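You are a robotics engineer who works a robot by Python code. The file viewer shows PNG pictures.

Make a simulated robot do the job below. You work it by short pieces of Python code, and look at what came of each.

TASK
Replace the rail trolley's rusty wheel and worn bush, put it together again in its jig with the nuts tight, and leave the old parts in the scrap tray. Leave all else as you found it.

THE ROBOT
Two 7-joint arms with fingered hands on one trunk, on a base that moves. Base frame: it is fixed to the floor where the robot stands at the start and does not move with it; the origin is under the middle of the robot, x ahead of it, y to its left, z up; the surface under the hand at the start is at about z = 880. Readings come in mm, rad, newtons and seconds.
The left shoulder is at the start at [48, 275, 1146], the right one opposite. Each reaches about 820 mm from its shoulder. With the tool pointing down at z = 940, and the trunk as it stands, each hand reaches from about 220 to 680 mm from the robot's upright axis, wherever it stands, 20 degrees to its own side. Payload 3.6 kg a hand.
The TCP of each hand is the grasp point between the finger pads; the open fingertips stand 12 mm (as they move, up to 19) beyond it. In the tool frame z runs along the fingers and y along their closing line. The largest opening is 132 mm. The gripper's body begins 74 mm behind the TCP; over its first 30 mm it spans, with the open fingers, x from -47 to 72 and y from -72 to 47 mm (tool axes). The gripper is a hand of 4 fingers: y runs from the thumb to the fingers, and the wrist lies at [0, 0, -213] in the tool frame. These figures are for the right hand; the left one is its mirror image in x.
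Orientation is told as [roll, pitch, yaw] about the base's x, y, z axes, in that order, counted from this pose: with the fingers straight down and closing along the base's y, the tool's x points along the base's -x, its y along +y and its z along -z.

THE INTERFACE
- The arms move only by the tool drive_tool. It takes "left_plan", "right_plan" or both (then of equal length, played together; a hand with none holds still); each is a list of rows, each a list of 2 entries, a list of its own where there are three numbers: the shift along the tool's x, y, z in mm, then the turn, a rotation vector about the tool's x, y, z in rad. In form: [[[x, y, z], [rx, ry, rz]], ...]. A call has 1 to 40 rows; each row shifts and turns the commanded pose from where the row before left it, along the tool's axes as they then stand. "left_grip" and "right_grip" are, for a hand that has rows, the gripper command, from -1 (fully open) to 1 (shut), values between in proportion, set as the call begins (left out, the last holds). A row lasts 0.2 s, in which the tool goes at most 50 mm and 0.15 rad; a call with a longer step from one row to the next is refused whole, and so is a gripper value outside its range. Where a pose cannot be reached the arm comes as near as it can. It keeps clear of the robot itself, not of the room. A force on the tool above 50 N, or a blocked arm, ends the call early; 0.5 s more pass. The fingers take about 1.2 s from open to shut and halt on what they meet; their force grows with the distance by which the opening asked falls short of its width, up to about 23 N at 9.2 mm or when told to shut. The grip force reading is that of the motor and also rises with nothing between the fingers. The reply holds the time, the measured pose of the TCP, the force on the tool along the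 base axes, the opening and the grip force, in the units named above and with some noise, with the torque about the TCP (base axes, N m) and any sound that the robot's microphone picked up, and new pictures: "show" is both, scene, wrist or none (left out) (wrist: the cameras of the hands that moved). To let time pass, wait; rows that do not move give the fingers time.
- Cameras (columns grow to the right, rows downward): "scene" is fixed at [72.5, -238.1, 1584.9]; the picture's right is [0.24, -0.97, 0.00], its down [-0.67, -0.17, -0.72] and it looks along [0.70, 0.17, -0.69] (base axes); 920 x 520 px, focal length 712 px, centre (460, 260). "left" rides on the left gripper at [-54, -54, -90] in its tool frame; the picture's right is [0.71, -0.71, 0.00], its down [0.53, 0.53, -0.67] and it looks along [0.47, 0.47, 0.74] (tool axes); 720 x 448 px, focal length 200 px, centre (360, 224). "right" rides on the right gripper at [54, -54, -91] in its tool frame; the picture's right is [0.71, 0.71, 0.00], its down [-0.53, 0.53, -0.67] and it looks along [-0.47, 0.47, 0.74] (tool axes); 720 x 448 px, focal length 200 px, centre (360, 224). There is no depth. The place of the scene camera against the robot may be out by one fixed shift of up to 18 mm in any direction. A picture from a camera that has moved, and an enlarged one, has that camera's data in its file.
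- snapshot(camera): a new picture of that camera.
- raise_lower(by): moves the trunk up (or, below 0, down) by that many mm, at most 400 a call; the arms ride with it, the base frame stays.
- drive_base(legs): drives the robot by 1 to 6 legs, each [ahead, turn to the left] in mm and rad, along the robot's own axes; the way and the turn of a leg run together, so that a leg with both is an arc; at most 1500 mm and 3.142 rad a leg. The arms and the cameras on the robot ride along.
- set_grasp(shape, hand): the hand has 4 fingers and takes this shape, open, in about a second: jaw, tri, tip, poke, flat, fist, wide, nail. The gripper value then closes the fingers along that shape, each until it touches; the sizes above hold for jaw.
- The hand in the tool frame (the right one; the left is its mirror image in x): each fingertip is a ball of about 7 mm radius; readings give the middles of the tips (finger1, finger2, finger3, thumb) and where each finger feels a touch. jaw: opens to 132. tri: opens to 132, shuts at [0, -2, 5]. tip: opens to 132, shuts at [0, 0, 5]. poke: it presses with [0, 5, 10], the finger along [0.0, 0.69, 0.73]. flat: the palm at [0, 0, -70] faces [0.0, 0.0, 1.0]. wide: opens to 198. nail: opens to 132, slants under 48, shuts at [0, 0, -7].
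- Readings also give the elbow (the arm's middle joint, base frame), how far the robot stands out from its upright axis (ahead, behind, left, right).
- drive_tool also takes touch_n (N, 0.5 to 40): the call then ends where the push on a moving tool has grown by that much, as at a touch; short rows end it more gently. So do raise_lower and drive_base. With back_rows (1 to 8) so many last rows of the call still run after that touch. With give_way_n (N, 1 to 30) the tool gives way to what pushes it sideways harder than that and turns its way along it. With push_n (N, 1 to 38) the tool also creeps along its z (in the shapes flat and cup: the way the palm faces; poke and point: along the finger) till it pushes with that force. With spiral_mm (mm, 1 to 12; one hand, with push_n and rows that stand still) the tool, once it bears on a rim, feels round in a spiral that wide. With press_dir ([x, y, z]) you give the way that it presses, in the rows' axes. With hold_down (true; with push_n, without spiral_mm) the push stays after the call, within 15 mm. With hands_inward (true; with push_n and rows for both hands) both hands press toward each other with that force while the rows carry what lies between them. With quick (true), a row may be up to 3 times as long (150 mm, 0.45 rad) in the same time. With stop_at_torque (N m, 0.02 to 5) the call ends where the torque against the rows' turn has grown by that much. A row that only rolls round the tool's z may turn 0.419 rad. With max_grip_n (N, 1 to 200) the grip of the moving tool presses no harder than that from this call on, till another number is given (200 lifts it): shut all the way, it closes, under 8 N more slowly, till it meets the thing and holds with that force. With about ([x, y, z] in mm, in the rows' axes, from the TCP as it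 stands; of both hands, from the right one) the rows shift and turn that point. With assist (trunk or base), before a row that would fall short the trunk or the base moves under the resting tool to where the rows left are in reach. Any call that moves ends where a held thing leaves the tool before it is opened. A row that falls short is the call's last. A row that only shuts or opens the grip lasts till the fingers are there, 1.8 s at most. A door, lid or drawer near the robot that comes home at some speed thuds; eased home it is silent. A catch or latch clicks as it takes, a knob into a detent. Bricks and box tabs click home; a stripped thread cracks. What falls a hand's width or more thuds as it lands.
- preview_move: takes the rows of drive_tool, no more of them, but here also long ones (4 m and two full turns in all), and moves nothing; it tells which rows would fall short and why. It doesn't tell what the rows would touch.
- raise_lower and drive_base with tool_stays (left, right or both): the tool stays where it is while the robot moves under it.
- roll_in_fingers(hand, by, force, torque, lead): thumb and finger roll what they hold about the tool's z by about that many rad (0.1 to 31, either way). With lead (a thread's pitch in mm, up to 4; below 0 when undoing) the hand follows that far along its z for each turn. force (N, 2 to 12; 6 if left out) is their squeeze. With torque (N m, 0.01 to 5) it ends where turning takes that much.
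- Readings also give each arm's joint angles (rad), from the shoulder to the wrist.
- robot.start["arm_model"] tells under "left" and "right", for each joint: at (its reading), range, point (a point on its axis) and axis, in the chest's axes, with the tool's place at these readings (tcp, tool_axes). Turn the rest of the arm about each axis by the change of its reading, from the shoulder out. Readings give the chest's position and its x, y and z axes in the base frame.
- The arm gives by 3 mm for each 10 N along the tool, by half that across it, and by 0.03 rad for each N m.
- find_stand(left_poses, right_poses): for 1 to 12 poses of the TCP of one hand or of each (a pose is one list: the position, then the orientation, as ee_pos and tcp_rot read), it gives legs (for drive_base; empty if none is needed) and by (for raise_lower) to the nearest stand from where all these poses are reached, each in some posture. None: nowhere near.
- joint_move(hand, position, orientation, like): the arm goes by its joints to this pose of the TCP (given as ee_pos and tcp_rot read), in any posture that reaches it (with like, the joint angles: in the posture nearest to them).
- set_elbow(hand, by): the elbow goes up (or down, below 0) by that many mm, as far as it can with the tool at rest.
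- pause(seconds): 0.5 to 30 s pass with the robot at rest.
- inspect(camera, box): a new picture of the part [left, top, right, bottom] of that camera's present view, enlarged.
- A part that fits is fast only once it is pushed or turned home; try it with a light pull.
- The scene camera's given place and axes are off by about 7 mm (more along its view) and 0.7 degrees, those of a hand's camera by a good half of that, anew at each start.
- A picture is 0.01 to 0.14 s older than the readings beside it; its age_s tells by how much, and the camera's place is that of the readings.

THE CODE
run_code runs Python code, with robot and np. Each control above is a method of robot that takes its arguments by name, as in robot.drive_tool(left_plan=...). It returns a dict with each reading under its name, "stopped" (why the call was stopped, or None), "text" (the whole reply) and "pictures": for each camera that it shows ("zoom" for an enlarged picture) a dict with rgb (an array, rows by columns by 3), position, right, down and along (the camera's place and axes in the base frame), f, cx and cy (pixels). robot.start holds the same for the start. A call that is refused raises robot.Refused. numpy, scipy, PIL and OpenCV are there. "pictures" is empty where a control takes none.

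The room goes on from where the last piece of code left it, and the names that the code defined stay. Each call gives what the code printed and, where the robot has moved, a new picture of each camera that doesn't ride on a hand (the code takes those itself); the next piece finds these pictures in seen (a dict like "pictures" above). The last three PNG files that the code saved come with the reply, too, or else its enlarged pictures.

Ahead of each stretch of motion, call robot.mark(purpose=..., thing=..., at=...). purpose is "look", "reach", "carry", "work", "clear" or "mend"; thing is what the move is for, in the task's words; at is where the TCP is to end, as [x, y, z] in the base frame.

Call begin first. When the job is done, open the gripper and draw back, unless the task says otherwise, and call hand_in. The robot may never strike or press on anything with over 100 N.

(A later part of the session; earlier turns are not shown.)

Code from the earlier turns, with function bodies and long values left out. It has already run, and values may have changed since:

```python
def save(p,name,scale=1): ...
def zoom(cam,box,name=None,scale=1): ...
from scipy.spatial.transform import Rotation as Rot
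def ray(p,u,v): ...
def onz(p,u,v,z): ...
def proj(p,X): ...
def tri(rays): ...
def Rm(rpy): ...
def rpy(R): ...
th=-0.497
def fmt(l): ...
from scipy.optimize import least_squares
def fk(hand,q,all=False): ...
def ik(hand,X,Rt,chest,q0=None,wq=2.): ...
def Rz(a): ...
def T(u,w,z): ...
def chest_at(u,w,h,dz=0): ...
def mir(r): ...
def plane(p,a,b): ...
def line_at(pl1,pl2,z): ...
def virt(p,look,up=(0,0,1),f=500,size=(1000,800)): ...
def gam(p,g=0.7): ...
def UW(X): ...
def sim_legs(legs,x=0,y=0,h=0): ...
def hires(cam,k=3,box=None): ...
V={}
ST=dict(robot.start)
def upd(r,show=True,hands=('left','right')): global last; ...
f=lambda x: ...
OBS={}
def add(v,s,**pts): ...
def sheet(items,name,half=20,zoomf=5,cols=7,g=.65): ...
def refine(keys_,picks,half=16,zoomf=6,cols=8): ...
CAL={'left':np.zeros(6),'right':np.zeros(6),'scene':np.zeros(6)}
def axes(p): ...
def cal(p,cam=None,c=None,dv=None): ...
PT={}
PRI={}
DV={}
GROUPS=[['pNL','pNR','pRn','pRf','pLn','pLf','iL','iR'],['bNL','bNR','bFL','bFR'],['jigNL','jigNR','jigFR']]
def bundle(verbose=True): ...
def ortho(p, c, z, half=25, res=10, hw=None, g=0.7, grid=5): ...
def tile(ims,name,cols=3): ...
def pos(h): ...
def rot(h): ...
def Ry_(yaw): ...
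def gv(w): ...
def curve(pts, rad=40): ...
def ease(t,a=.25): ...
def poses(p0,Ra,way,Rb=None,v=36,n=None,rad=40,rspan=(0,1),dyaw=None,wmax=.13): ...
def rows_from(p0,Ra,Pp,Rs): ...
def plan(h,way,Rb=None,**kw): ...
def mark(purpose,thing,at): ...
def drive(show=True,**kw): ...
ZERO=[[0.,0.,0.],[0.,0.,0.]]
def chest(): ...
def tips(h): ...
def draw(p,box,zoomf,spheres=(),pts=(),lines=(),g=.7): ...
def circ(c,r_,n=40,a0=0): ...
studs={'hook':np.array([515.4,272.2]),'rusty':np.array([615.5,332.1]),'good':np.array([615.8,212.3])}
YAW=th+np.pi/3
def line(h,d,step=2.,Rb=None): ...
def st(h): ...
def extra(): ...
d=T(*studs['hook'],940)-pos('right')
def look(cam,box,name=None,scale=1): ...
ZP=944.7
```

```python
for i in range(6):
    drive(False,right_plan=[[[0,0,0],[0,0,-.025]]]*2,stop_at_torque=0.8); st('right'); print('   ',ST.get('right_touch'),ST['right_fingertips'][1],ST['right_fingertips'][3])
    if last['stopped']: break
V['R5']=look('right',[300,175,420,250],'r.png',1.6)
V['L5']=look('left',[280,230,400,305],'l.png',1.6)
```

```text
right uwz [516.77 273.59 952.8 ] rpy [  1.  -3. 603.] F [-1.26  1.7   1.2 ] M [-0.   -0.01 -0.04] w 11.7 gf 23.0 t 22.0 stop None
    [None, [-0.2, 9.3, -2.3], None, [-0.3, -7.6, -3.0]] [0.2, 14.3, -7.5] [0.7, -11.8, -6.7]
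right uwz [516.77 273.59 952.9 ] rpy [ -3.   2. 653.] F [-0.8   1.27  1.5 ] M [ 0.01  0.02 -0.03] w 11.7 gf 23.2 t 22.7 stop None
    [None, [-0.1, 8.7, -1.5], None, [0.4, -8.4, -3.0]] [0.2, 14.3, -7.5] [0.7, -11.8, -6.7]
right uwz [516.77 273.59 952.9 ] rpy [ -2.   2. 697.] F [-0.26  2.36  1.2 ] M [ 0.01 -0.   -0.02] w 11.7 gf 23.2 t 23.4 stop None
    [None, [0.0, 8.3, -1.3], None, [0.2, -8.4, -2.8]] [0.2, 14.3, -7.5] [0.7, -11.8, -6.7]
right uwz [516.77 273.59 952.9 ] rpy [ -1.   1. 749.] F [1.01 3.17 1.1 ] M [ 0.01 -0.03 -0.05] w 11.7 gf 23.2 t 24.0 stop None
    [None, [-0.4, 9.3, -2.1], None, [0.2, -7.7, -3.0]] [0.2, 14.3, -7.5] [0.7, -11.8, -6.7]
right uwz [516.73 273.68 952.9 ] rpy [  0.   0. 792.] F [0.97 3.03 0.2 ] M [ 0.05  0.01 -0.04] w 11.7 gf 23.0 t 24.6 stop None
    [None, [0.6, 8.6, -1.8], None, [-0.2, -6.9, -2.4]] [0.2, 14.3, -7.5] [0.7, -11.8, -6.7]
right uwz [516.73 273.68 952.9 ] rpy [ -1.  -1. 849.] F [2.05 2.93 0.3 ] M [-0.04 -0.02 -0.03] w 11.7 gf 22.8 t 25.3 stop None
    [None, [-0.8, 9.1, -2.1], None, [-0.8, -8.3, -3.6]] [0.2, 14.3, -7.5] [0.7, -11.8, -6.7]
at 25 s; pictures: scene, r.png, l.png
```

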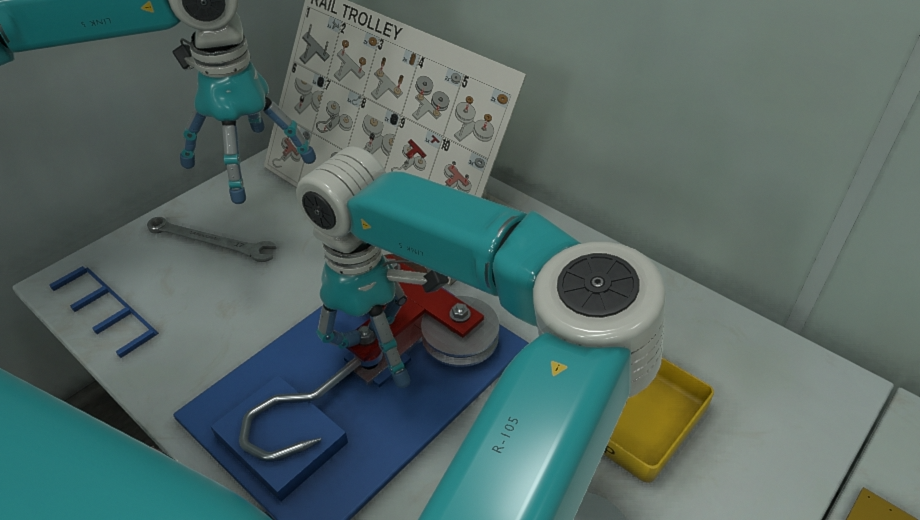

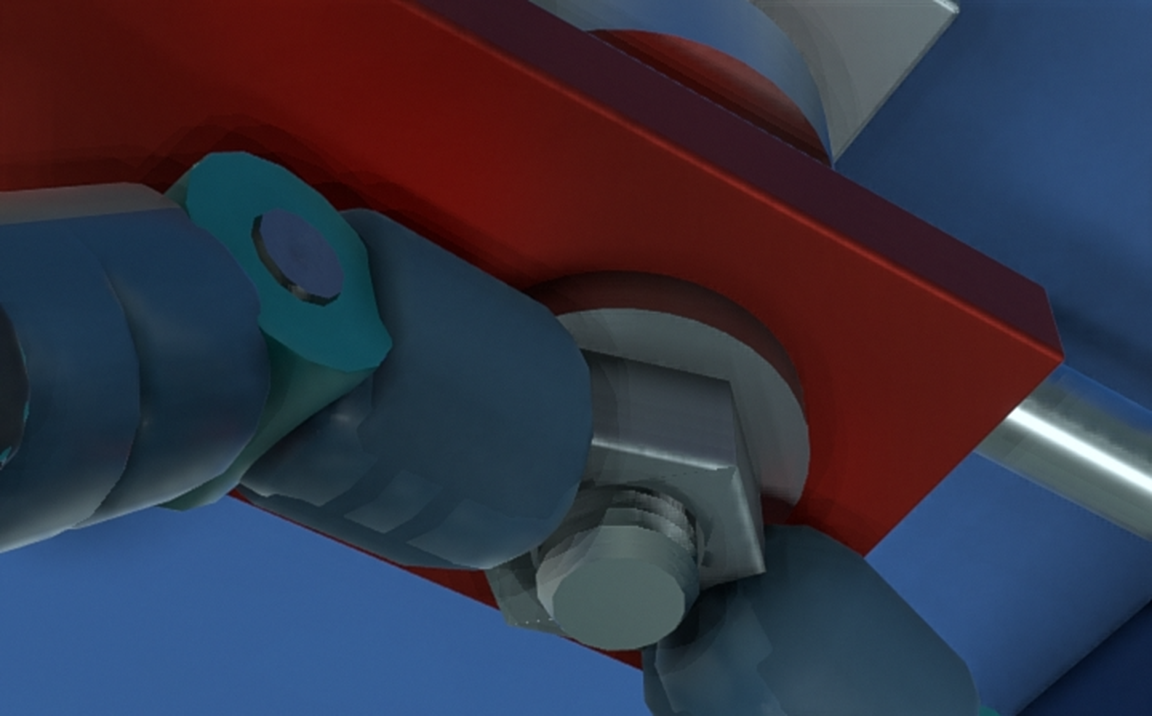

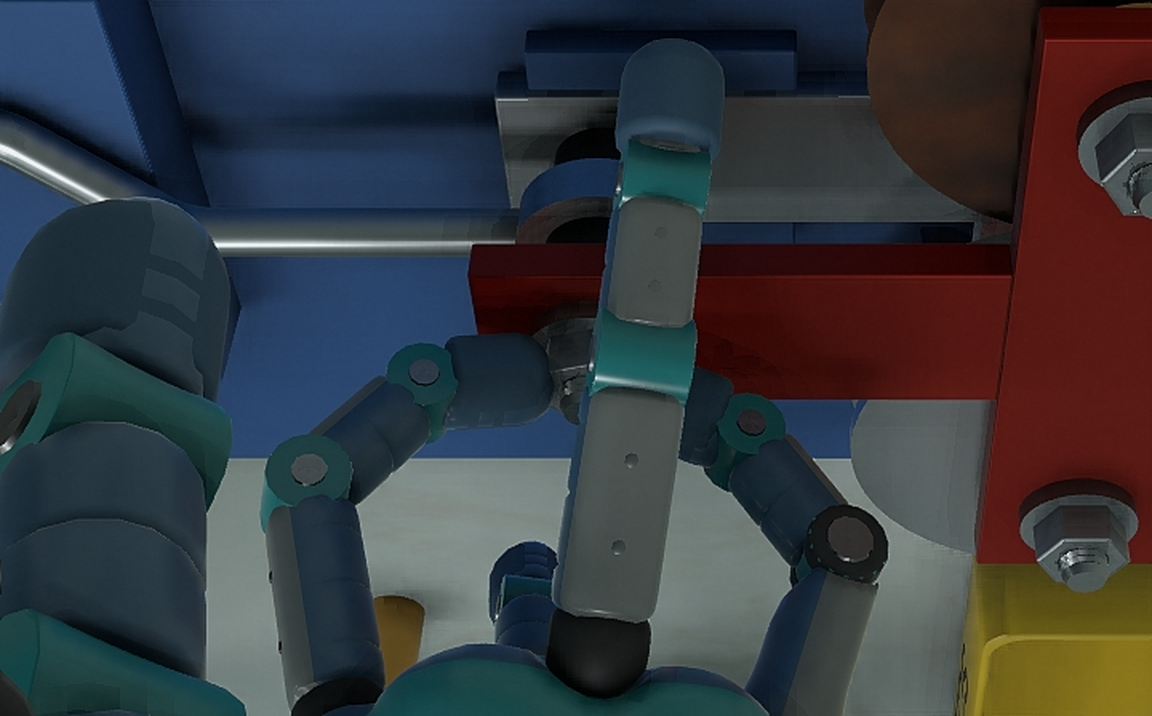

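```python
def look(cam,box,name=None,scale=1):
    p=zoom(cam,box,name,scale); p['cam']=cam
    if cam!='scene': p['tcp']=pos(cam);p['R']=rot(cam)
    return p
def roll(**kw):
    r=upd(robot.roll_in_fingers(**kw),False); st(kw['hand']); extra(); print('   tips',ST[kw['hand']+'_fingertips'],'keys',[k for k in r if k not in robot.start]); return r
mark('work','hook nut',T(*studs['hook'],964))
r=roll(hand='right',by=-31,lead=-1.5)
V['R6']=look('right',[300,175,420,250],'r.png',1.6)
```

```text
right uwz [515.56 272.48 961.8 ] rpy [  -2.    7. -890.] F [-0.93 -0.39 -0.4 ] M [-0.01  0.03 -0.02] w 20.6 gf 0.1 t 87.5 stop None
    left_mean force: [0.11, -0.1, -0.22]
    right_mean force: [0.0, -0.04, -0.19]
    fingers rolled: -17.104
    strokes: 7
   tips [[91.8, -0.5, -5.4], [-0.3, 17.7, -6.9], [-95.6, 0.1, -9.4], [-0.2, -17.5, -6.9]] keys ['left_mean force', 'right_mean force', 'fingers rolled', 'strokes']
at 88 s; pictures: scene, r.png
```

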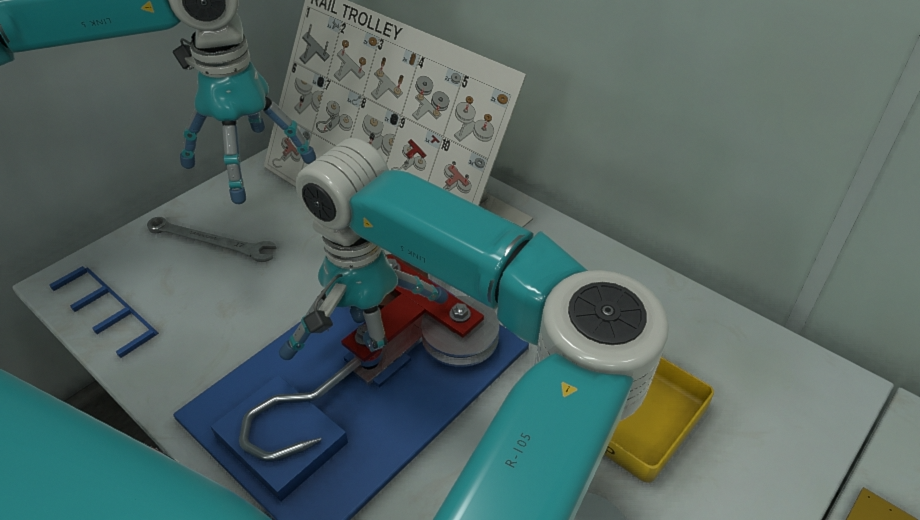

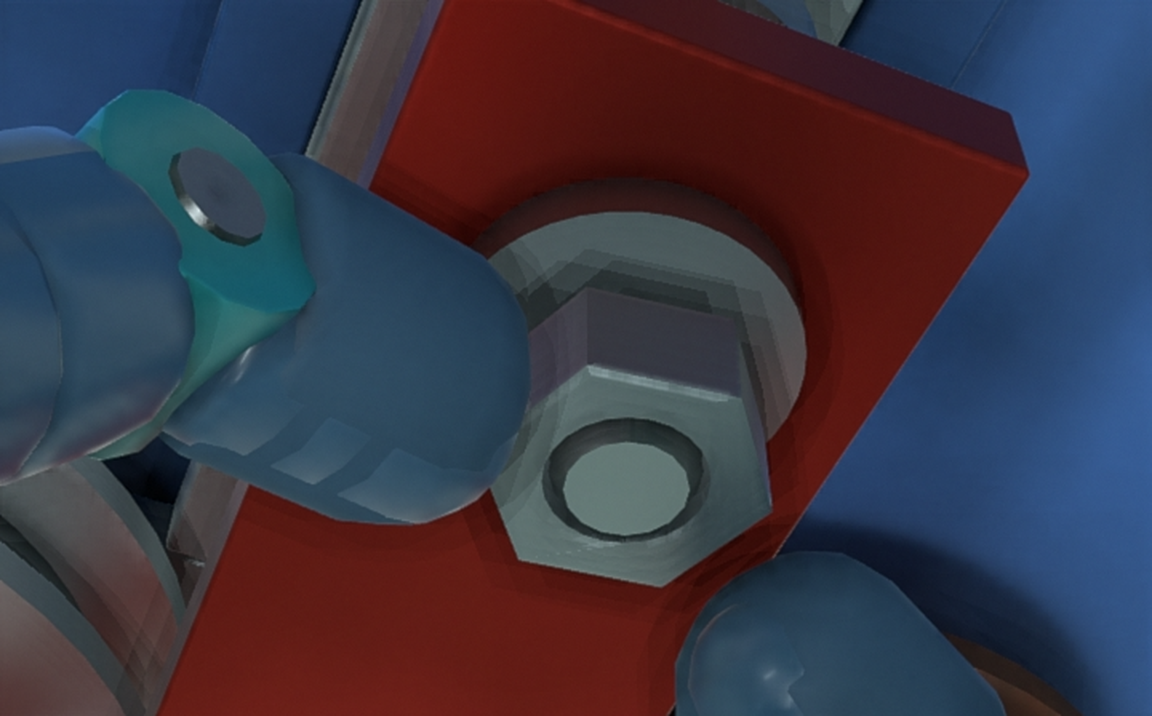

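```python
print(last['text'])
bundle(False)
V['S2']=hires('scene',3,box=(250,0,556,173))
save(V['S2'],'s.png',1.5)
sc_=cal(V['S1']);l2=cal(V['L2']);r1=cal(V['R1']);r2=cal(V['R2']);l1=cal(V['L1']);r0=cal(V['R0'])
X,e=tri([ray(sc_,992/.55,273/.55),ray(r1,745/.7,456/.7),ray(r2,390/.7,270/.7),ray(l2,905/.7,485/.7)]);print('card BR',UW(X),e)
print('card BL',UW(onz(l1,228/.7,153/.7,882)))
s0=cal(dict(seen['scene'],cam='scene'))
X,e=tri([ray(s0,525,73),ray(l2,1290/.7,791/.7)]);print('card TR?',UW(X),e)
X,e=tri([ray(s0,525,73),ray(l2,1357/.7,863/.7),ray(r0,413/.7,786/.7)]);print('card TR',UW(X),e)
```

```text
time_s: 87.5
left_ee_pos: [724.2, 182.2, 1078.5]
left_tcp_rot: [-0.001, 0.0, 1.858]
left_force: [0.1, -0.4, -0.3]
left_mean force: [0.11, -0.1, -0.22]
left_moment: [0.01, 0.01, -0.02]
left_grip_width: 131.8
left_finger_force: 0.0
left_shape: jaw
left_fingertips: [[-73.3, -0.1, 5.3], [-0.2, 72.7, 5.1], [73.3, -0.5, 5.5], [0.0, -73.3, 4.4]]
left_joint angles: [1.915, 0.894, -1.532, 1.368, -1.157, 1.602, 1.368]
left_elbow: [565.1, 420.4, 1269.3]
right_ee_pos: [583.1, -6.3, 961.8]
right_tcp_rot: [-0.002, 0.007, -0.89]
right_force: [-1.0, 0.1, -0.4]
right_mean force: [0.0, -0.04, -0.19]
right_moment: [0.0, 0.03, -0.02]
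right_grip_width: 20.6
right_finger_force: 0.1
right_shape: nail
right_fingertips: [[91.8, -0.5, -5.4], [-0.3, 17.7, -6.9], [-95.6, 0.1, -9.4], [-0.2, -17.5, -6.9]]
right_joint angles: [1.597, 0.496, -1.213, 1.606, -1.52, 1.63, -2.627]
right_elbow: [448.7, -262.8, 1157.4]
trunk travel left (down, up): [-400.0, 276.0]
robot x, y, heading: [171.8, 116.4, -0.234]
stands out: [596.0, 258.0, 465.0, 365.0]
chest position: [179.1, 114.6, 1121.0]
chest axes: [[0.9716, -0.2335, -0.0391], [0.2337, 0.9723, 0.0], [0.038, -0.0091, 0.9992]]
fingers rolled: -17.104
strokes: 7
card BR [691.14 299.41 881.44] [1.4240628145264562, 0.7578195831751064, 0.563974466622174, 0.19638419017628844]
card BL [689.48 719.79 882.  ]
card TR? [ 841.51  302.07 1127.86] [13.47640057715536, 13.476400577155282]
card TR [ 840.26  300.27 1143.9 ] [0.45101651844692786, 0.5646926103799554, 0.9491325414486225]
at 88 s; pictures: s.png
```

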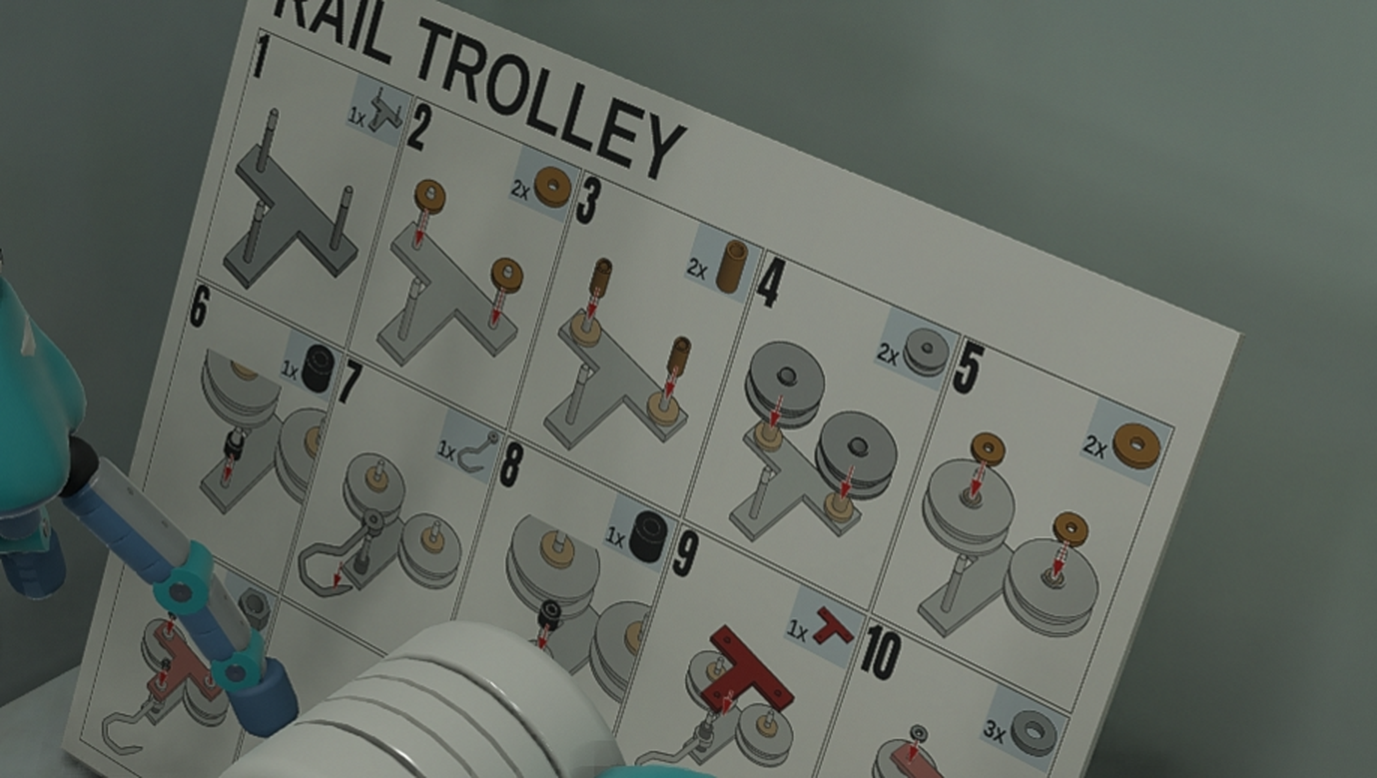

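```python
def on_axis(p,uv,uw):
    o,d=ray(cal(p),*uv); c=T(uw[0],uw[1],0); t=((c-o)[:2]@d[:2])/(d[:2]@d[:2]); X=o+t*d
    return round(X[2],2),UW(X-c)[:2]
print('stud top R2',on_axis(V['R2'],np.array([485,175])/2+[850,480],studs['hook']))
print('stud top R3',on_axis(V['R3'],np.array([590,566])/1.6,studs['hook']))
print('stud top R4',on_axis(V['R4'],np.array([621,607])/1.6,studs['hook']))
print('stud top R5',on_axis(V['R5'],np.array([618,603])/1.6,studs['hook']))
print('stud top R6',on_axis(V['R6'],np.array([627,488])/1.6,studs['hook']))
print('stud top L3',on_axis(V['L3'],np.array([590,406])/1.6,studs['hook']))
print('nut top R6',on_axis(V['R6'],np.array([626,478])/1.6,studs['hook']))
print('nut top R3',on_axis(V['R3'],np.array([(565+693+483+607)/4+2,(445+590)/2+2])/1.6,studs['hook']))
c=T(*studs['hook'],0)
ims=[draw(V[v],(200,80,560,440),1.6,lines=[circ(c+[0,0,z],r_) for z,r_ in [(ZP,12),(ZP+4,12),(962.2,4)]]) for v in ('R3','R6')]
tile(ims,'a.png',2)
print(CAL, PT['pNL'],UW(PT['pNL']),UW(PT['pNR']))
```

```text
stud top R2 (np.float64(962.6), array([0.02, 0.01]))
stud top R3 (np.float64(960.66), array([1.41, 0.41]))
stud top R4 (np.float64(959.88), array([1.12, 0.35]))
stud top R5 (np.float64(961.17), array([1.95, 1.32]))
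stud top R6 (np.float64(959.25), array([-0.18,  0.39]))
stud top L3 (np.float64(960.52), array([ 1.03, -0.12]))
nut top R6 (np.float64(958.28), array([-0.16,  0.35]))
nut top R3 (np.float64(955.15), array([1.46, 0.42]))
{'left': array([ 0.62,  3.48,  1.48, -0.  , -0.  , -0.  ]), 'right': array([-3.21, -6.34, -4.75, -0.01,  0.  , -0.  ]), 'scene': array([10.47, -7.58, -0.27,  0.  ,  0.  ,  0.02])} [573.    21.33 944.69] [493.51 291.95 944.69] [493.67 252.43 944.71]
at 88 s; pictures: a.png
```

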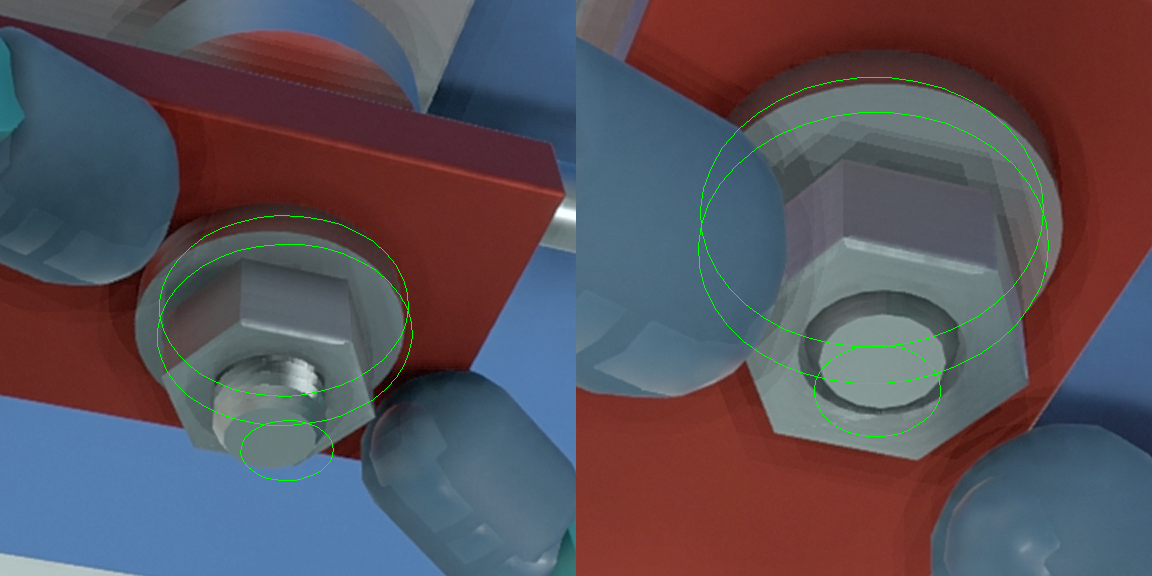

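```python
V['R7']=hires('right',3); V['R7']['tcp']=pos('right');V['R7']['R']=rot('right')
save(V['R7'],'r.png',.6)
ks=[('R7',k) for k in ['pNL','pNR','iL','iR','pLn','bFL','bFR','tip']]
for v,k in ks: OBS[v,k]=proj(cal(V[v]),PT[k])
sheet([(f'{v} {k}',V[v],OBS[v,k]) for v,k in ks],'a.png',half=24,zoomf=4,cols=8)
```

```text
at 88 s; pictures: r.png, a.png
```

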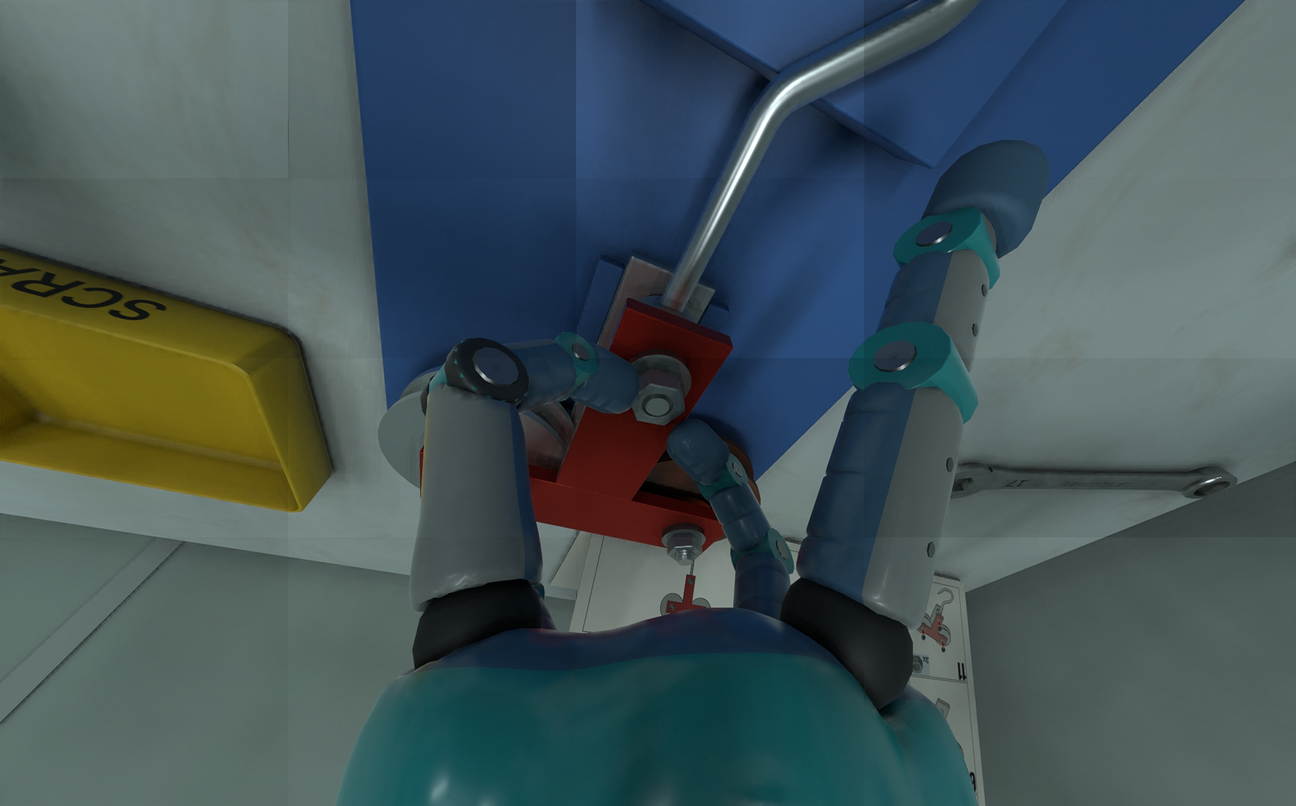

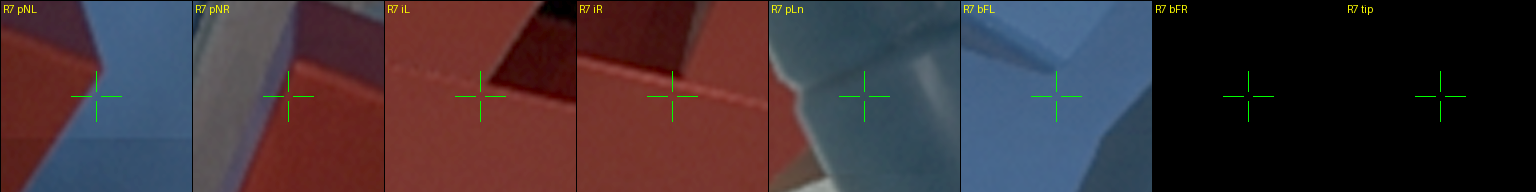

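```python
refine(ks,[(104,69),(294,61),(486,83),(678,78),None,(1060,70),None,None],half=24,zoomf=4)
add('R3',1.6,pNR=(885,322),sH=(590,566)); add('R4',1.6,pNR=(1045,262),sH=(621,607)); add('R5',1.6,pNR=(1064,356),sH=(618,603))
add('L3',1.6,sH=(590,406),pNL=(469,276),pNR=(490,399),iL=(1012,277),iR=(994,401),sG=(1083,577),pLn=(1041,38))
OBS['R2','sH']=np.array([485,175])/2+[850,480]
OBS['R7','sH']=proj(V['R7'],sum(ray(V['R6'],627/1.6,488/1.6)[i]*(1,100)[i] for i in (0,1)))
import inspect as _i
VS=[.7,.0018]
def bundle(verbose=True):
    names=sorted({k for v,k in OBS}); names=[n for n in names if sum(k==n for v,k in OBS)>=2]
    obs=[(v,k) for v,k in OBS if k in names]; views=sorted({v for v,k in obs}); cams=['left','right','scene']
    X0=[PT[n] if n in PT else tri([ray(cal(V[v]),*OBS[v,k]) for v,k in obs if k==n])[0] for n in names]
    x0=np.r_[np.concatenate([CAL[c] for c in cams]),np.zeros(6*len(views)),np.ravel(X0)]
    def un(x): return {c:x[6*i:6*i+6] for i,c in enumerate(cams)},{v:x[18+6*i:24+6*i] for i,v in enumerate(views)},dict(zip(names,x[18+6*len(views):].reshape(-1,3)))
    def f(x):
        C,D,X=un(x); cv={v:cal(V[v],c=C[V[v]['cam']],dv=D[v]) for v in views}; res=[]
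        for v,k in obs: res.append((proj(cv[v],X[k])-OBS[v,k])/(1.5 if k.startswith(('jig','tab','tip','rack')) else .8)/(1 if V[v]['cam']=='scene' else V[v]['f']/600))
        for c in cams: res.append(C[c]/([12]*3+[.009]*3 if c=='scene' else [3.5]*3+[.005]*3))
        for v in views: res.append(D[v]/([.01]*3+[1e-5]*3 if V[v]['cam']=='scene' else [VS[0]]*3+[VS[1]]*3))
        for g in GROUPS:
            z=np.array([X[k][2] for k in g if k in X]); res.append((z-z.mean())/.15)
        for k,(m,s) in PRI.items():
            if k in X: res.append((X[k]-m)/s)
        return np.concatenate(res)
    s=least_squares(f,x0,x_scale='jac',loss='soft_l1',f_scale=2)
    C,D,X=un(s.x); CAL.update(C); PT.update(X); DV.update(D)
    sd=np.sqrt(np.diag(np.linalg.inv(s.jac.T@s.jac))); Cs,_,Xs=un(sd)
    rr=s.fun[:2*len(obs)].reshape(-1,2)
    if verbose:
        print('rms',np.sqrt((rr**2).mean()),'worst',[(obs[i],rr[i]) for i in np.argsort(-np.abs(rr).max(1))[:3]])
        for c in cams: print(c,C[c][:3],np.degrees(C[c][3:]),'sd',Cs[c][:3],np.degrees(Cs[c][3:]))
        for v in views: print(v,UW(axes(V[v])@D[v][:3]),D[v][3:]*1e3,end='; ')
        print()
        for n in names:
            if n[0] in 'pis' or n in('jigNL','bFL'): print(n,UW(X[n]),'sd',Xs[n])
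PRI.clear(); PRI['pNR']=(np.r_[PT['pNR'][:2],ZP],np.array([50,50,1.]))
bundle()
# camera in the tool frame
for v in ('R6','R7'):
    q=cal(V[v]); print(v,V[v]['R'].T@(q['position']-V[v]['tcp']),V[v]['R'].T@(V[v]['position']-V[v]['tcp']))
```

```text
rms 0.47033673777465 worst [(('L3', 'sH'), array([-1.65,  1.92])), (('R1', 'iL'), array([-1.68,  0.55])), (('R0', 'iL'), array([-0.88, -1.47]))]
left [0.36 2.76 2.13] [-0.07 -0.12 -0.23] sd [0.8  1.16 1.02] [0.14 0.13 0.12]
right [-2.2  -4.64 -3.69] [-0.15  0.1  -0.15] sd [0.64 0.81 1.  ] [0.1  0.12 0.13]
scene [ 8.84 -7.93  1.62] [0.19 0.04 0.92] sd [2.2  2.38 2.01] [0.15 0.14 0.12]
L0 [ 0.1   0.69 -0.38] [-0.17 -2.29 -0.93]; L1 [-0.45 -0.32  0.28] [-0.5   1.34  0.42]; L2 [ 0.1  -0.13 -0.07] [ 0.16  0.55 -0.16]; L3 [0.06 0.32 0.18] [ 0.36 -0.13  0.17]; R0 [0.59 0.15 0.09] [-0.33 -1.07 -0.87]; R1 [-0.67  0.05  0.43] [-0.84  1.   -1.13]; R2 [ 1.12 -0.33 -1.01] [0.37 0.01 1.76]; R3 [-0.28  0.05 -0.1 ] [-0.03  0.18  0.19]; R4 [-0.09  0.37  0.21] [-0.32 -0.06 -0.16]; R5 [-0.53 -0.69 -0.32] [0.24 0.61 0.34]; R7 [ 0.12 -0.27  0.56] [ 0.57 -0.46 -0.36]; S1 [ 0. -0.  0.] [0. 0. 0.]; 
bFL [424.85 332.53 912.92] sd [0.49 0.5  1.  ]
iL [594.92 293.11 944.75] sd [0.57 0.56 0.96]
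iR [594.95 253.18 944.69] sd [0.59 0.58 0.96]
jigNL [316.15 395.9  890.77] sd [0.67 0.78 1.17]
pLf [634.64 355.24 944.68] sd [0.66 0.64 0.96]
pLn [594.95 354.9  944.66] sd [0.57 0.57 0.96]
pNL [493.5  292.71 944.71] sd [0.48 0.47 0.96]
pNR [493.65 253.25 944.66] sd [0.51 0.5  0.94]
pRf [634.93 191.63 944.69] sd [0.75 0.68 0.96]
pRn [595.77 191.67 944.7 ] sd [0.69 0.64 0.96]
sH [515.39 273.33 961.33] sd [0.48 0.5  0.97]
R6 [ 56.75 -59.87 -88.35] [ 54.11 -54.14 -88.72]
R7 [ 56.75 -59.87 -88.35] [ 54.11 -54.14 -88.72]
at 88 s; pictures: none, as the robot has not moved
```

```python
rec={'R0':([450.7,-174.2,1136.0],[0,0,.001]),'R1':([569.4,-161.4,1135.8],[0,.004,-.236]),'R2':([583.4,-4.0,1003.3],[0,-.002,.545]),'R3':(T(515.16,271.12,944.7),[0,0,.553]),'R4':(T(516.73,273.46,952.8),[0,-.001,.552]),'R5':(T(516.73,273.68,952.9),[-.001,-.001,.849]),'R7':([583.1,-6.3,961.8],[-.002,.007,-.89]),
'L0':([433.4,145.1,1142.6],[0,0,.001]),'L1':([625.2,153.9,1140.7],[.001,.002,-.236]),'L2':([723.8,181.5,1077.7],[-.003,0,1.855])}
np.set_printoptions(precision=4)
for v,(p,o) in rec.items():
    R=Rm(o); print(v,np.round(R.T@(V[v]['position']-np.array(p)),2),Rot.from_matrix(R.T@axes(V[v])).as_rotvec())
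np.set_printoptions(precision=2)
```

```text
R0 [ 54.95 -54.85 -89.6 ] [-0.6915 -0.2854  0.7512]
R1 [ 55.18 -54.32 -89.18] [-0.6914 -0.2878  0.7492]
R2 [ 54.37 -54.29 -89.41] [-0.6925 -0.2899  0.7488]
R3 [ 54.04 -54.42 -90.4 ] [-0.694  -0.2886  0.7483]
R4 [ 55.43 -55.07 -88.86] [-0.6947 -0.2856  0.7469]
R5 [ 53.95 -54.32 -89.2 ] [-0.6949 -0.2858  0.7503]
R7 [ 54.11 -54.14 -88.72] [-0.6941 -0.289   0.7502]
L0 [-52.15 -54.65 -90.9 ] [-0.6907  0.2874 -0.7488]
L1 [-54.44 -53.83 -91.06] [-0.6929  0.2872 -0.7491]
L2 [-53.39 -54.31 -91.34] [-0.6941  0.2856 -0.7507]
at 88 s; pictures: none, as the robot has not moved
```

```python
HE={}
for h,pre in(('right','R'),('left','L')):
    vs=[v for v in rec if v[0]==pre]
    HE[h]=(np.mean([Rm(rec[v][1]).T@(V[v]['position']-np.array(rec[v][0])) for v in vs],0),Rot.from_matrix([Rm(rec[v][1]).T@axes(V[v]) for v in vs]).mean().as_matrix())
def tcp_of(q,h):
    # q: calibrated picture -> TCP pose that goes with it
    t,A=HE[h]; c=CAL[h]; tc=t+A@c[:3]; Ac=A@Rot.from_rotvec(c[3:]).as_matrix()
    R=axes(q)@Ac.T; return q['position']-R@tc,R
for v in ('R3','R4','R5','R7'):
    p,R=tcp_of(cal(V[v],dv=DV[v]),'right'); print(v,UW(p-PT['sH']),UW(p),rpy(R)*1e3,'stud in tool',R.T@(PT['sH']-p))
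studs={'hook':UW(PT['sH'])[:2]}
studs['rusty']=np.array([615.1,333.2]);studs['good']=np.array([615.6,213.5]); ZS=961.3
for v,uv,nm in (('R3',(565,445),'nut top vertex'),('R3',(562,386),'nut bottom vertex'),('R3',(668,470),'top vertex 2'),('R3',(668,407),'bottom vertex 2'),('R6',(588,366),'top'),('R6',(588,288),'bottom'),('R6',(742,396),'top2'),('R6',(739,318),'bot2')):
    q=cal(V[v],dv=DV['R7' if v=='R6' else v]); o,d=ray(q,uv[0]/1.6,uv[1]/1.6); c=PT['sH']
    ts=np.linspace(60,140,8001); X=o+ts[:,None]*d; rr=np.linalg.norm((X-c)[:,:2],axis=1); i=np.argmax(rr<9.7); print(v,nm,X[i,2],np.degrees(np.arctan2(*UW(X[i]-c)[1::-1])))
```

```text
R3 [ -0.3   -1.56 -15.58] [515.09 271.76 945.75] [  0.28  -1.29 553.5 ] stud in tool [ -1.53   0.52 -15.58]
R4 [ 0.99 -0.53 -8.72] [516.39 272.8  952.61] [  1.44  -1.02 554.95] stud in tool [ 0.03  1.14 -8.72]
R5 [ 0.54  0.21 -8.84] [515.94 273.54 952.49] [  1.47   0.69 848.9 ] stud in tool [ 0.33  0.5  -8.84]
R7 [ 0.98 -1.16  0.46] [516.38 272.17 961.79] [  -2.39    5.63 -891.39] stud in tool [1.35 0.69 0.47]
R3 nut top vertex 956.1321481586466 -61.801009897899384
R3 nut bottom vertex 948.4488238586803 -59.808652835464756
R3 top vertex 2 956.7141555116953 -117.89902972375295
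R3 bottom vertex 2 948.148019378643 -121.79769429061511
R6 top 960.4691588517078 -141.5091603619826
R6 bottom 952.5532347473509 -141.80905031650153
R6 top2 960.3975865734374 157.90445943958426
R6 bot2 951.9723376692498 154.5923744532581
at 88 s; pictures: none, as the robot has not moved
```

```python
STK=5*np.pi/3
def rollrows(a,dz0=0.,dz1=0.,first=None):
    # a about tool z (+ = tighten); dz along tool z (+ = down)
    s=np.sign(a); e=min(.14,abs(a)/3); m=abs(a)-2*e; n=int(np.ceil(m/.415))
    rows=[[[0.,0.,float(dz0)],[0.,0.,float(s*e)]]]+[[[0.,0.,0.],[0.,0.,float(s*m/n)]]]*n+[[[0.,0.,float(dz1)],[0.,0.,float(s*e)]]]
    return rows
def F(h,mean=True):
    return UW(np.array(last[h+'_mean force'] if mean and h+'_mean force' in last else last[h+'_force']))
def brief(tag,h='right'):
    print(tag,'t',ST['time_s'],'uwz',UW(pos(h)),'F',F(h),'Mz',ST[h+'_moment'][2],'w',ST[h+'_grip_width'],'j7',ST[h+'_joint angles'][6],'touch',[t for t in (last.get(h+'_touch') or []) if t],last['stopped'] or '')
OPEN=gv(25)
mark('work','hook nut',T(*studs['hook'],966))
pT,RT=tcp_of(cal(V['R7'],dv=DV['R7']),'right')
d=T(*studs['hook'],956.3)-pT; Rl=Ry_(rpy(RT)[2])
fix=[[float(x) for x in RT.T@d],[float(x) for x in Rot.from_matrix(RT.T@Rl).as_rotvec()]]
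drive(False,right_plan=[ZERO,fix]+rollrows(STK),right_grip=OPEN); brief('back')
V['R8']=look('right',[300,175,420,250],'a.png',1.6)
drive(False,right_plan=[ZERO]+rollrows(-STK,-.7,-.55),right_grip=1.); brief('undo')
V['R9']=look('right',[300,175,420,250],'b.png',1.6)
```

```text
back t 91.5 uwz [515.67 271.86 956.7 ] F [-0.2  -0.68 -0.3 ] Mz -0.03 w 24.6 j7 2.609 touch [] 
undo t 95.8 uwz [515.28 274.04 957.9 ] F [ 1.9  -0.56  2.  ] Mz -0.02 w 11.8 j7 -2.628 touch [[0.0, 8.4, -2.2], [-0.2, -9.0, -2.1]]
at 96 s; pictures: scene, a.png, b.png
```

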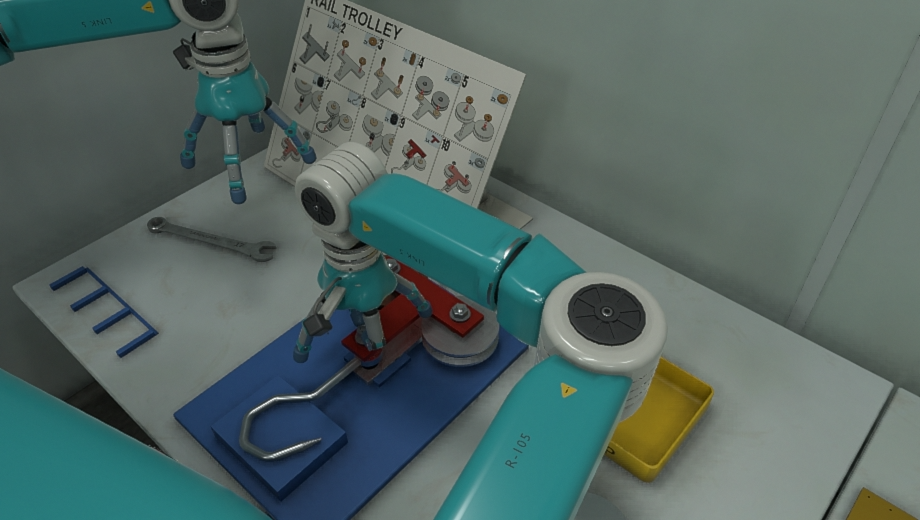

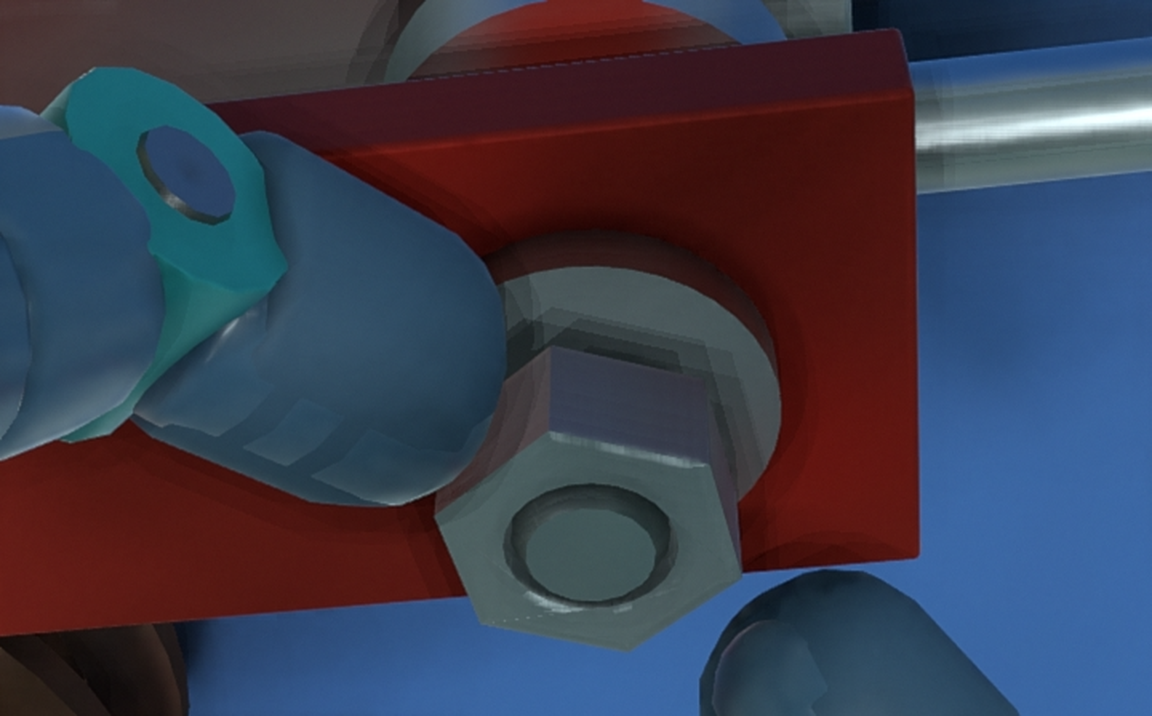

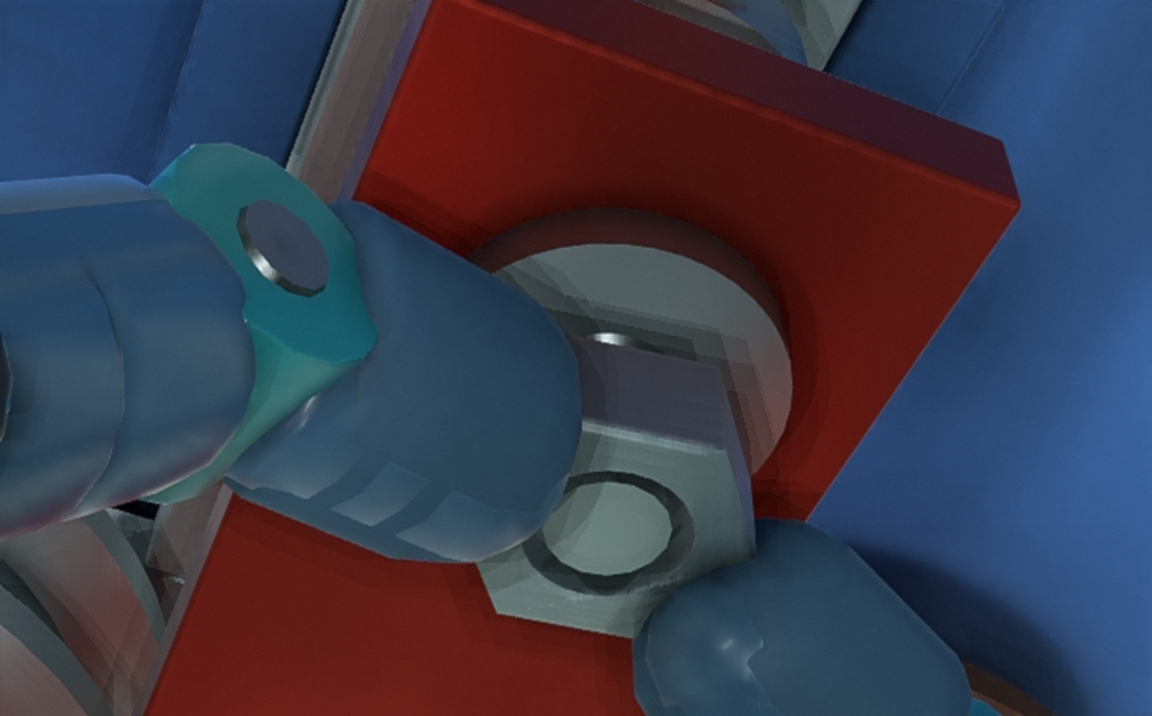

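```python
def undo_stroke(pull=0.,prev=0.,h='right',first=False):
    if not first:
        drive(False,**{h+'_plan':[ZERO]+rollrows(STK,prev*.5,prev*.5),h+'_grip':OPEN})
    rows=[ZERO]+rollrows(-STK,-.7,-.55-pull)+([ZERO]*2 if pull else [])
    drive(False,**{h+'_plan':rows,h+'_grip':1.}); brief('undo',h)
    return F(h)[2]
zn=953.55
for i in range(3):
    undo_stroke(); zn+=1.25
fz=undo_stroke(pull=1.8); zn+=1.25; print('nut bottom',zn,fz)
V['R9']=look('right',[300,175,420,250],'b.png',1.3)
```

```text
undo t 104.0 uwz [515.77 274.19 958.1 ] F [-0.07  0.76  1.2 ] Mz 0.0 w 10.8 j7 -2.625 touch [[1.2, 7.6, -1.0], [-0.9, -8.9, -2.3]] 
undo t 112.7 uwz [515.84 273.43 960.7 ] F [-0.14  0.26  0.1 ] Mz -0.03 w 12.6 j7 -2.625 touch [[0.3, 7.4, -1.9], [0.6, -8.7, -2.0]] 
undo t 120.9 uwz [515.47 273.68 961.9 ] F [-0.29 -1.98  0.6 ] Mz 0.01 w 10.2 j7 -2.625 touch [[0.2, 8.6, -0.8], [-0.3, -7.7, -0.5]] 
undo t 129.3 uwz [514.   273.46 964.2 ] F [ 2.29 -0.86 -0.75] Mz -0.01 w 9.9 j7 -2.63 touch [[-0.2, 8.4, -0.4], [0.4, -9.6, -0.3]] 
nut bottom 958.55 -0.75
at 129 s; pictures: scene, b.png
```

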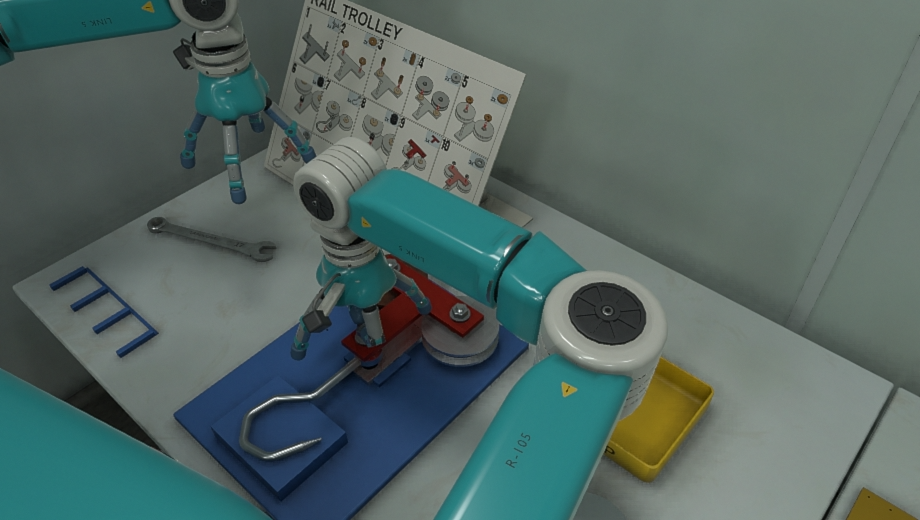

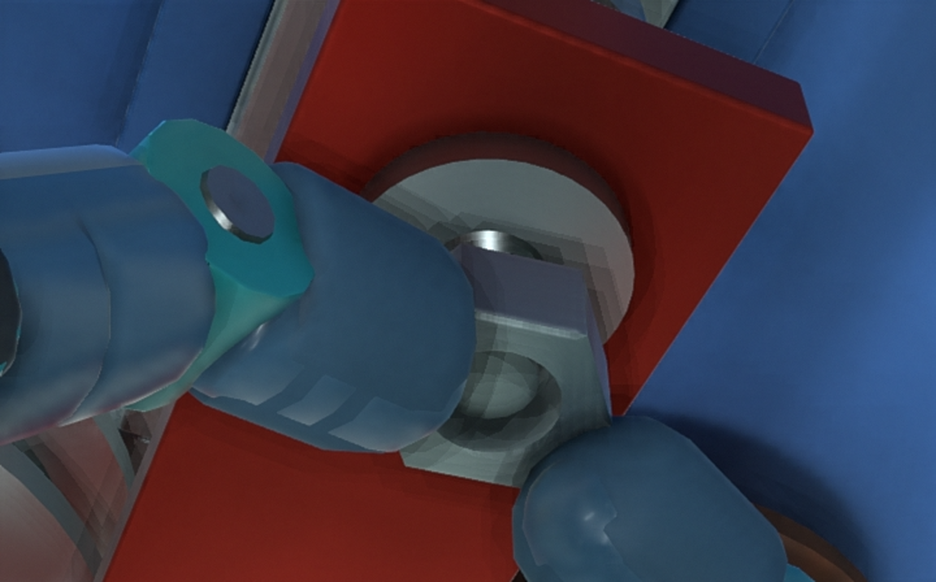

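```python
def fixcam(p,pts,sig=.7):
    # shift a calibrated picture's camera so that known points fall on their pixels
    q=cal(p); p0=q['position'].copy()
    def f(x):
        q['position']=p0+x
        return np.r_[np.concatenate([(proj(q,X)-np.array(uv))*np.linalg.norm(X-p0)/q['f']/.08 for X,uv in pts]),x/sig]
    x=least_squares(f,np.zeros(3)).x; f(x); q['raw']=1; return q
def cyl_z(q,uv,c,r_):
    o,d=ray(q,*uv); ts=np.linspace(60,200,14001); X=o+ts[:,None]*d; rr=np.linalg.norm((X-c)[:,:2],axis=1); i=np.argmax(rr<r_); return round(X[i,2],2)
q=fixcam(V['R9'],[(PT['pNL'],np.array([813,130])/1.3)])
print(UW(tcp_of(q,'right')[0]))
print([cyl_z(q,np.array(uv)/1.3,PT['sH'],9.7) for uv in [(585,336),(583,269)]],'washer',[cyl_z(q,np.array(uv)/1.3,PT['sH'],12) for uv in [(492,159),(492,131)]])
V['L6']=look('left',[310,245,370,283],'l.png',1.3)
zz=look('scene',[335,310,400,347],'s.png',1.0)
```

```text
[515.63 273.52 964.03]
[np.float64(963.92), np.float64(955.27)] washer [np.float64(948.13), np.float64(944.07)]
at 129 s; pictures: l.png, s.png
```

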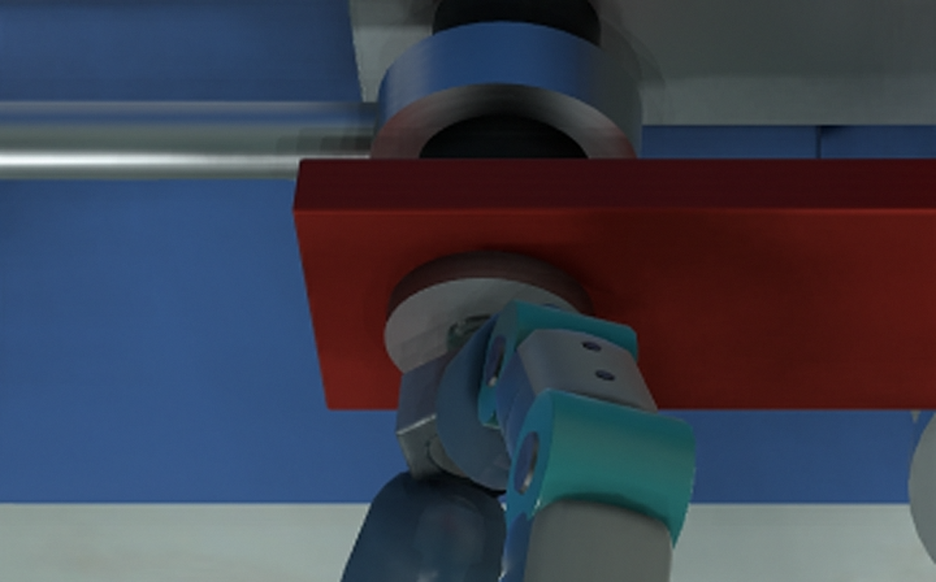

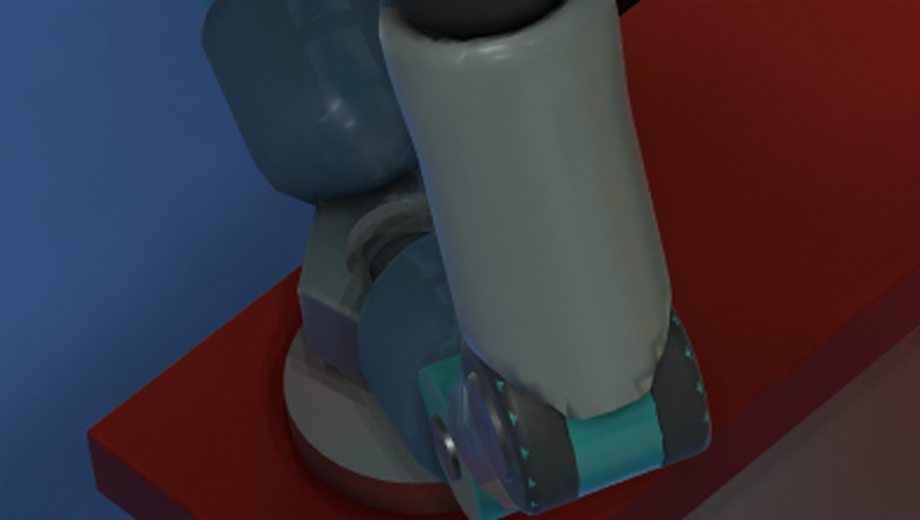

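```python
drive(False,right_plan=[ZERO,[[0,0,3.],[0,0,0]]]+rollrows(STK,2.,1.7),right_grip=OPEN); brief('back')
drive(False,right_plan=[ZERO]+rollrows(-STK,-.5,-.4),right_grip=1.,stop_at_torque=.2); brief('undo')
V['R10']=look('right',[300,175,420,250],'b.png',1.3)
```

```text
back t 133.7 uwz [515.78 273.74 956.9 ] F [ 1.08 -0.32  0.1 ] Mz -0.06 w 23.9 j7 2.604 touch [] 
undo t 137.8 uwz [515.77 272.93 958.4 ] F [ 2.69 -1.61  0.4 ] Mz 0.01 w 12.0 j7 -2.627 touch [[0.2, 7.9, -1.9], [1.0, -8.6, -4.2]]
at 138 s; pictures: scene, b.png
```

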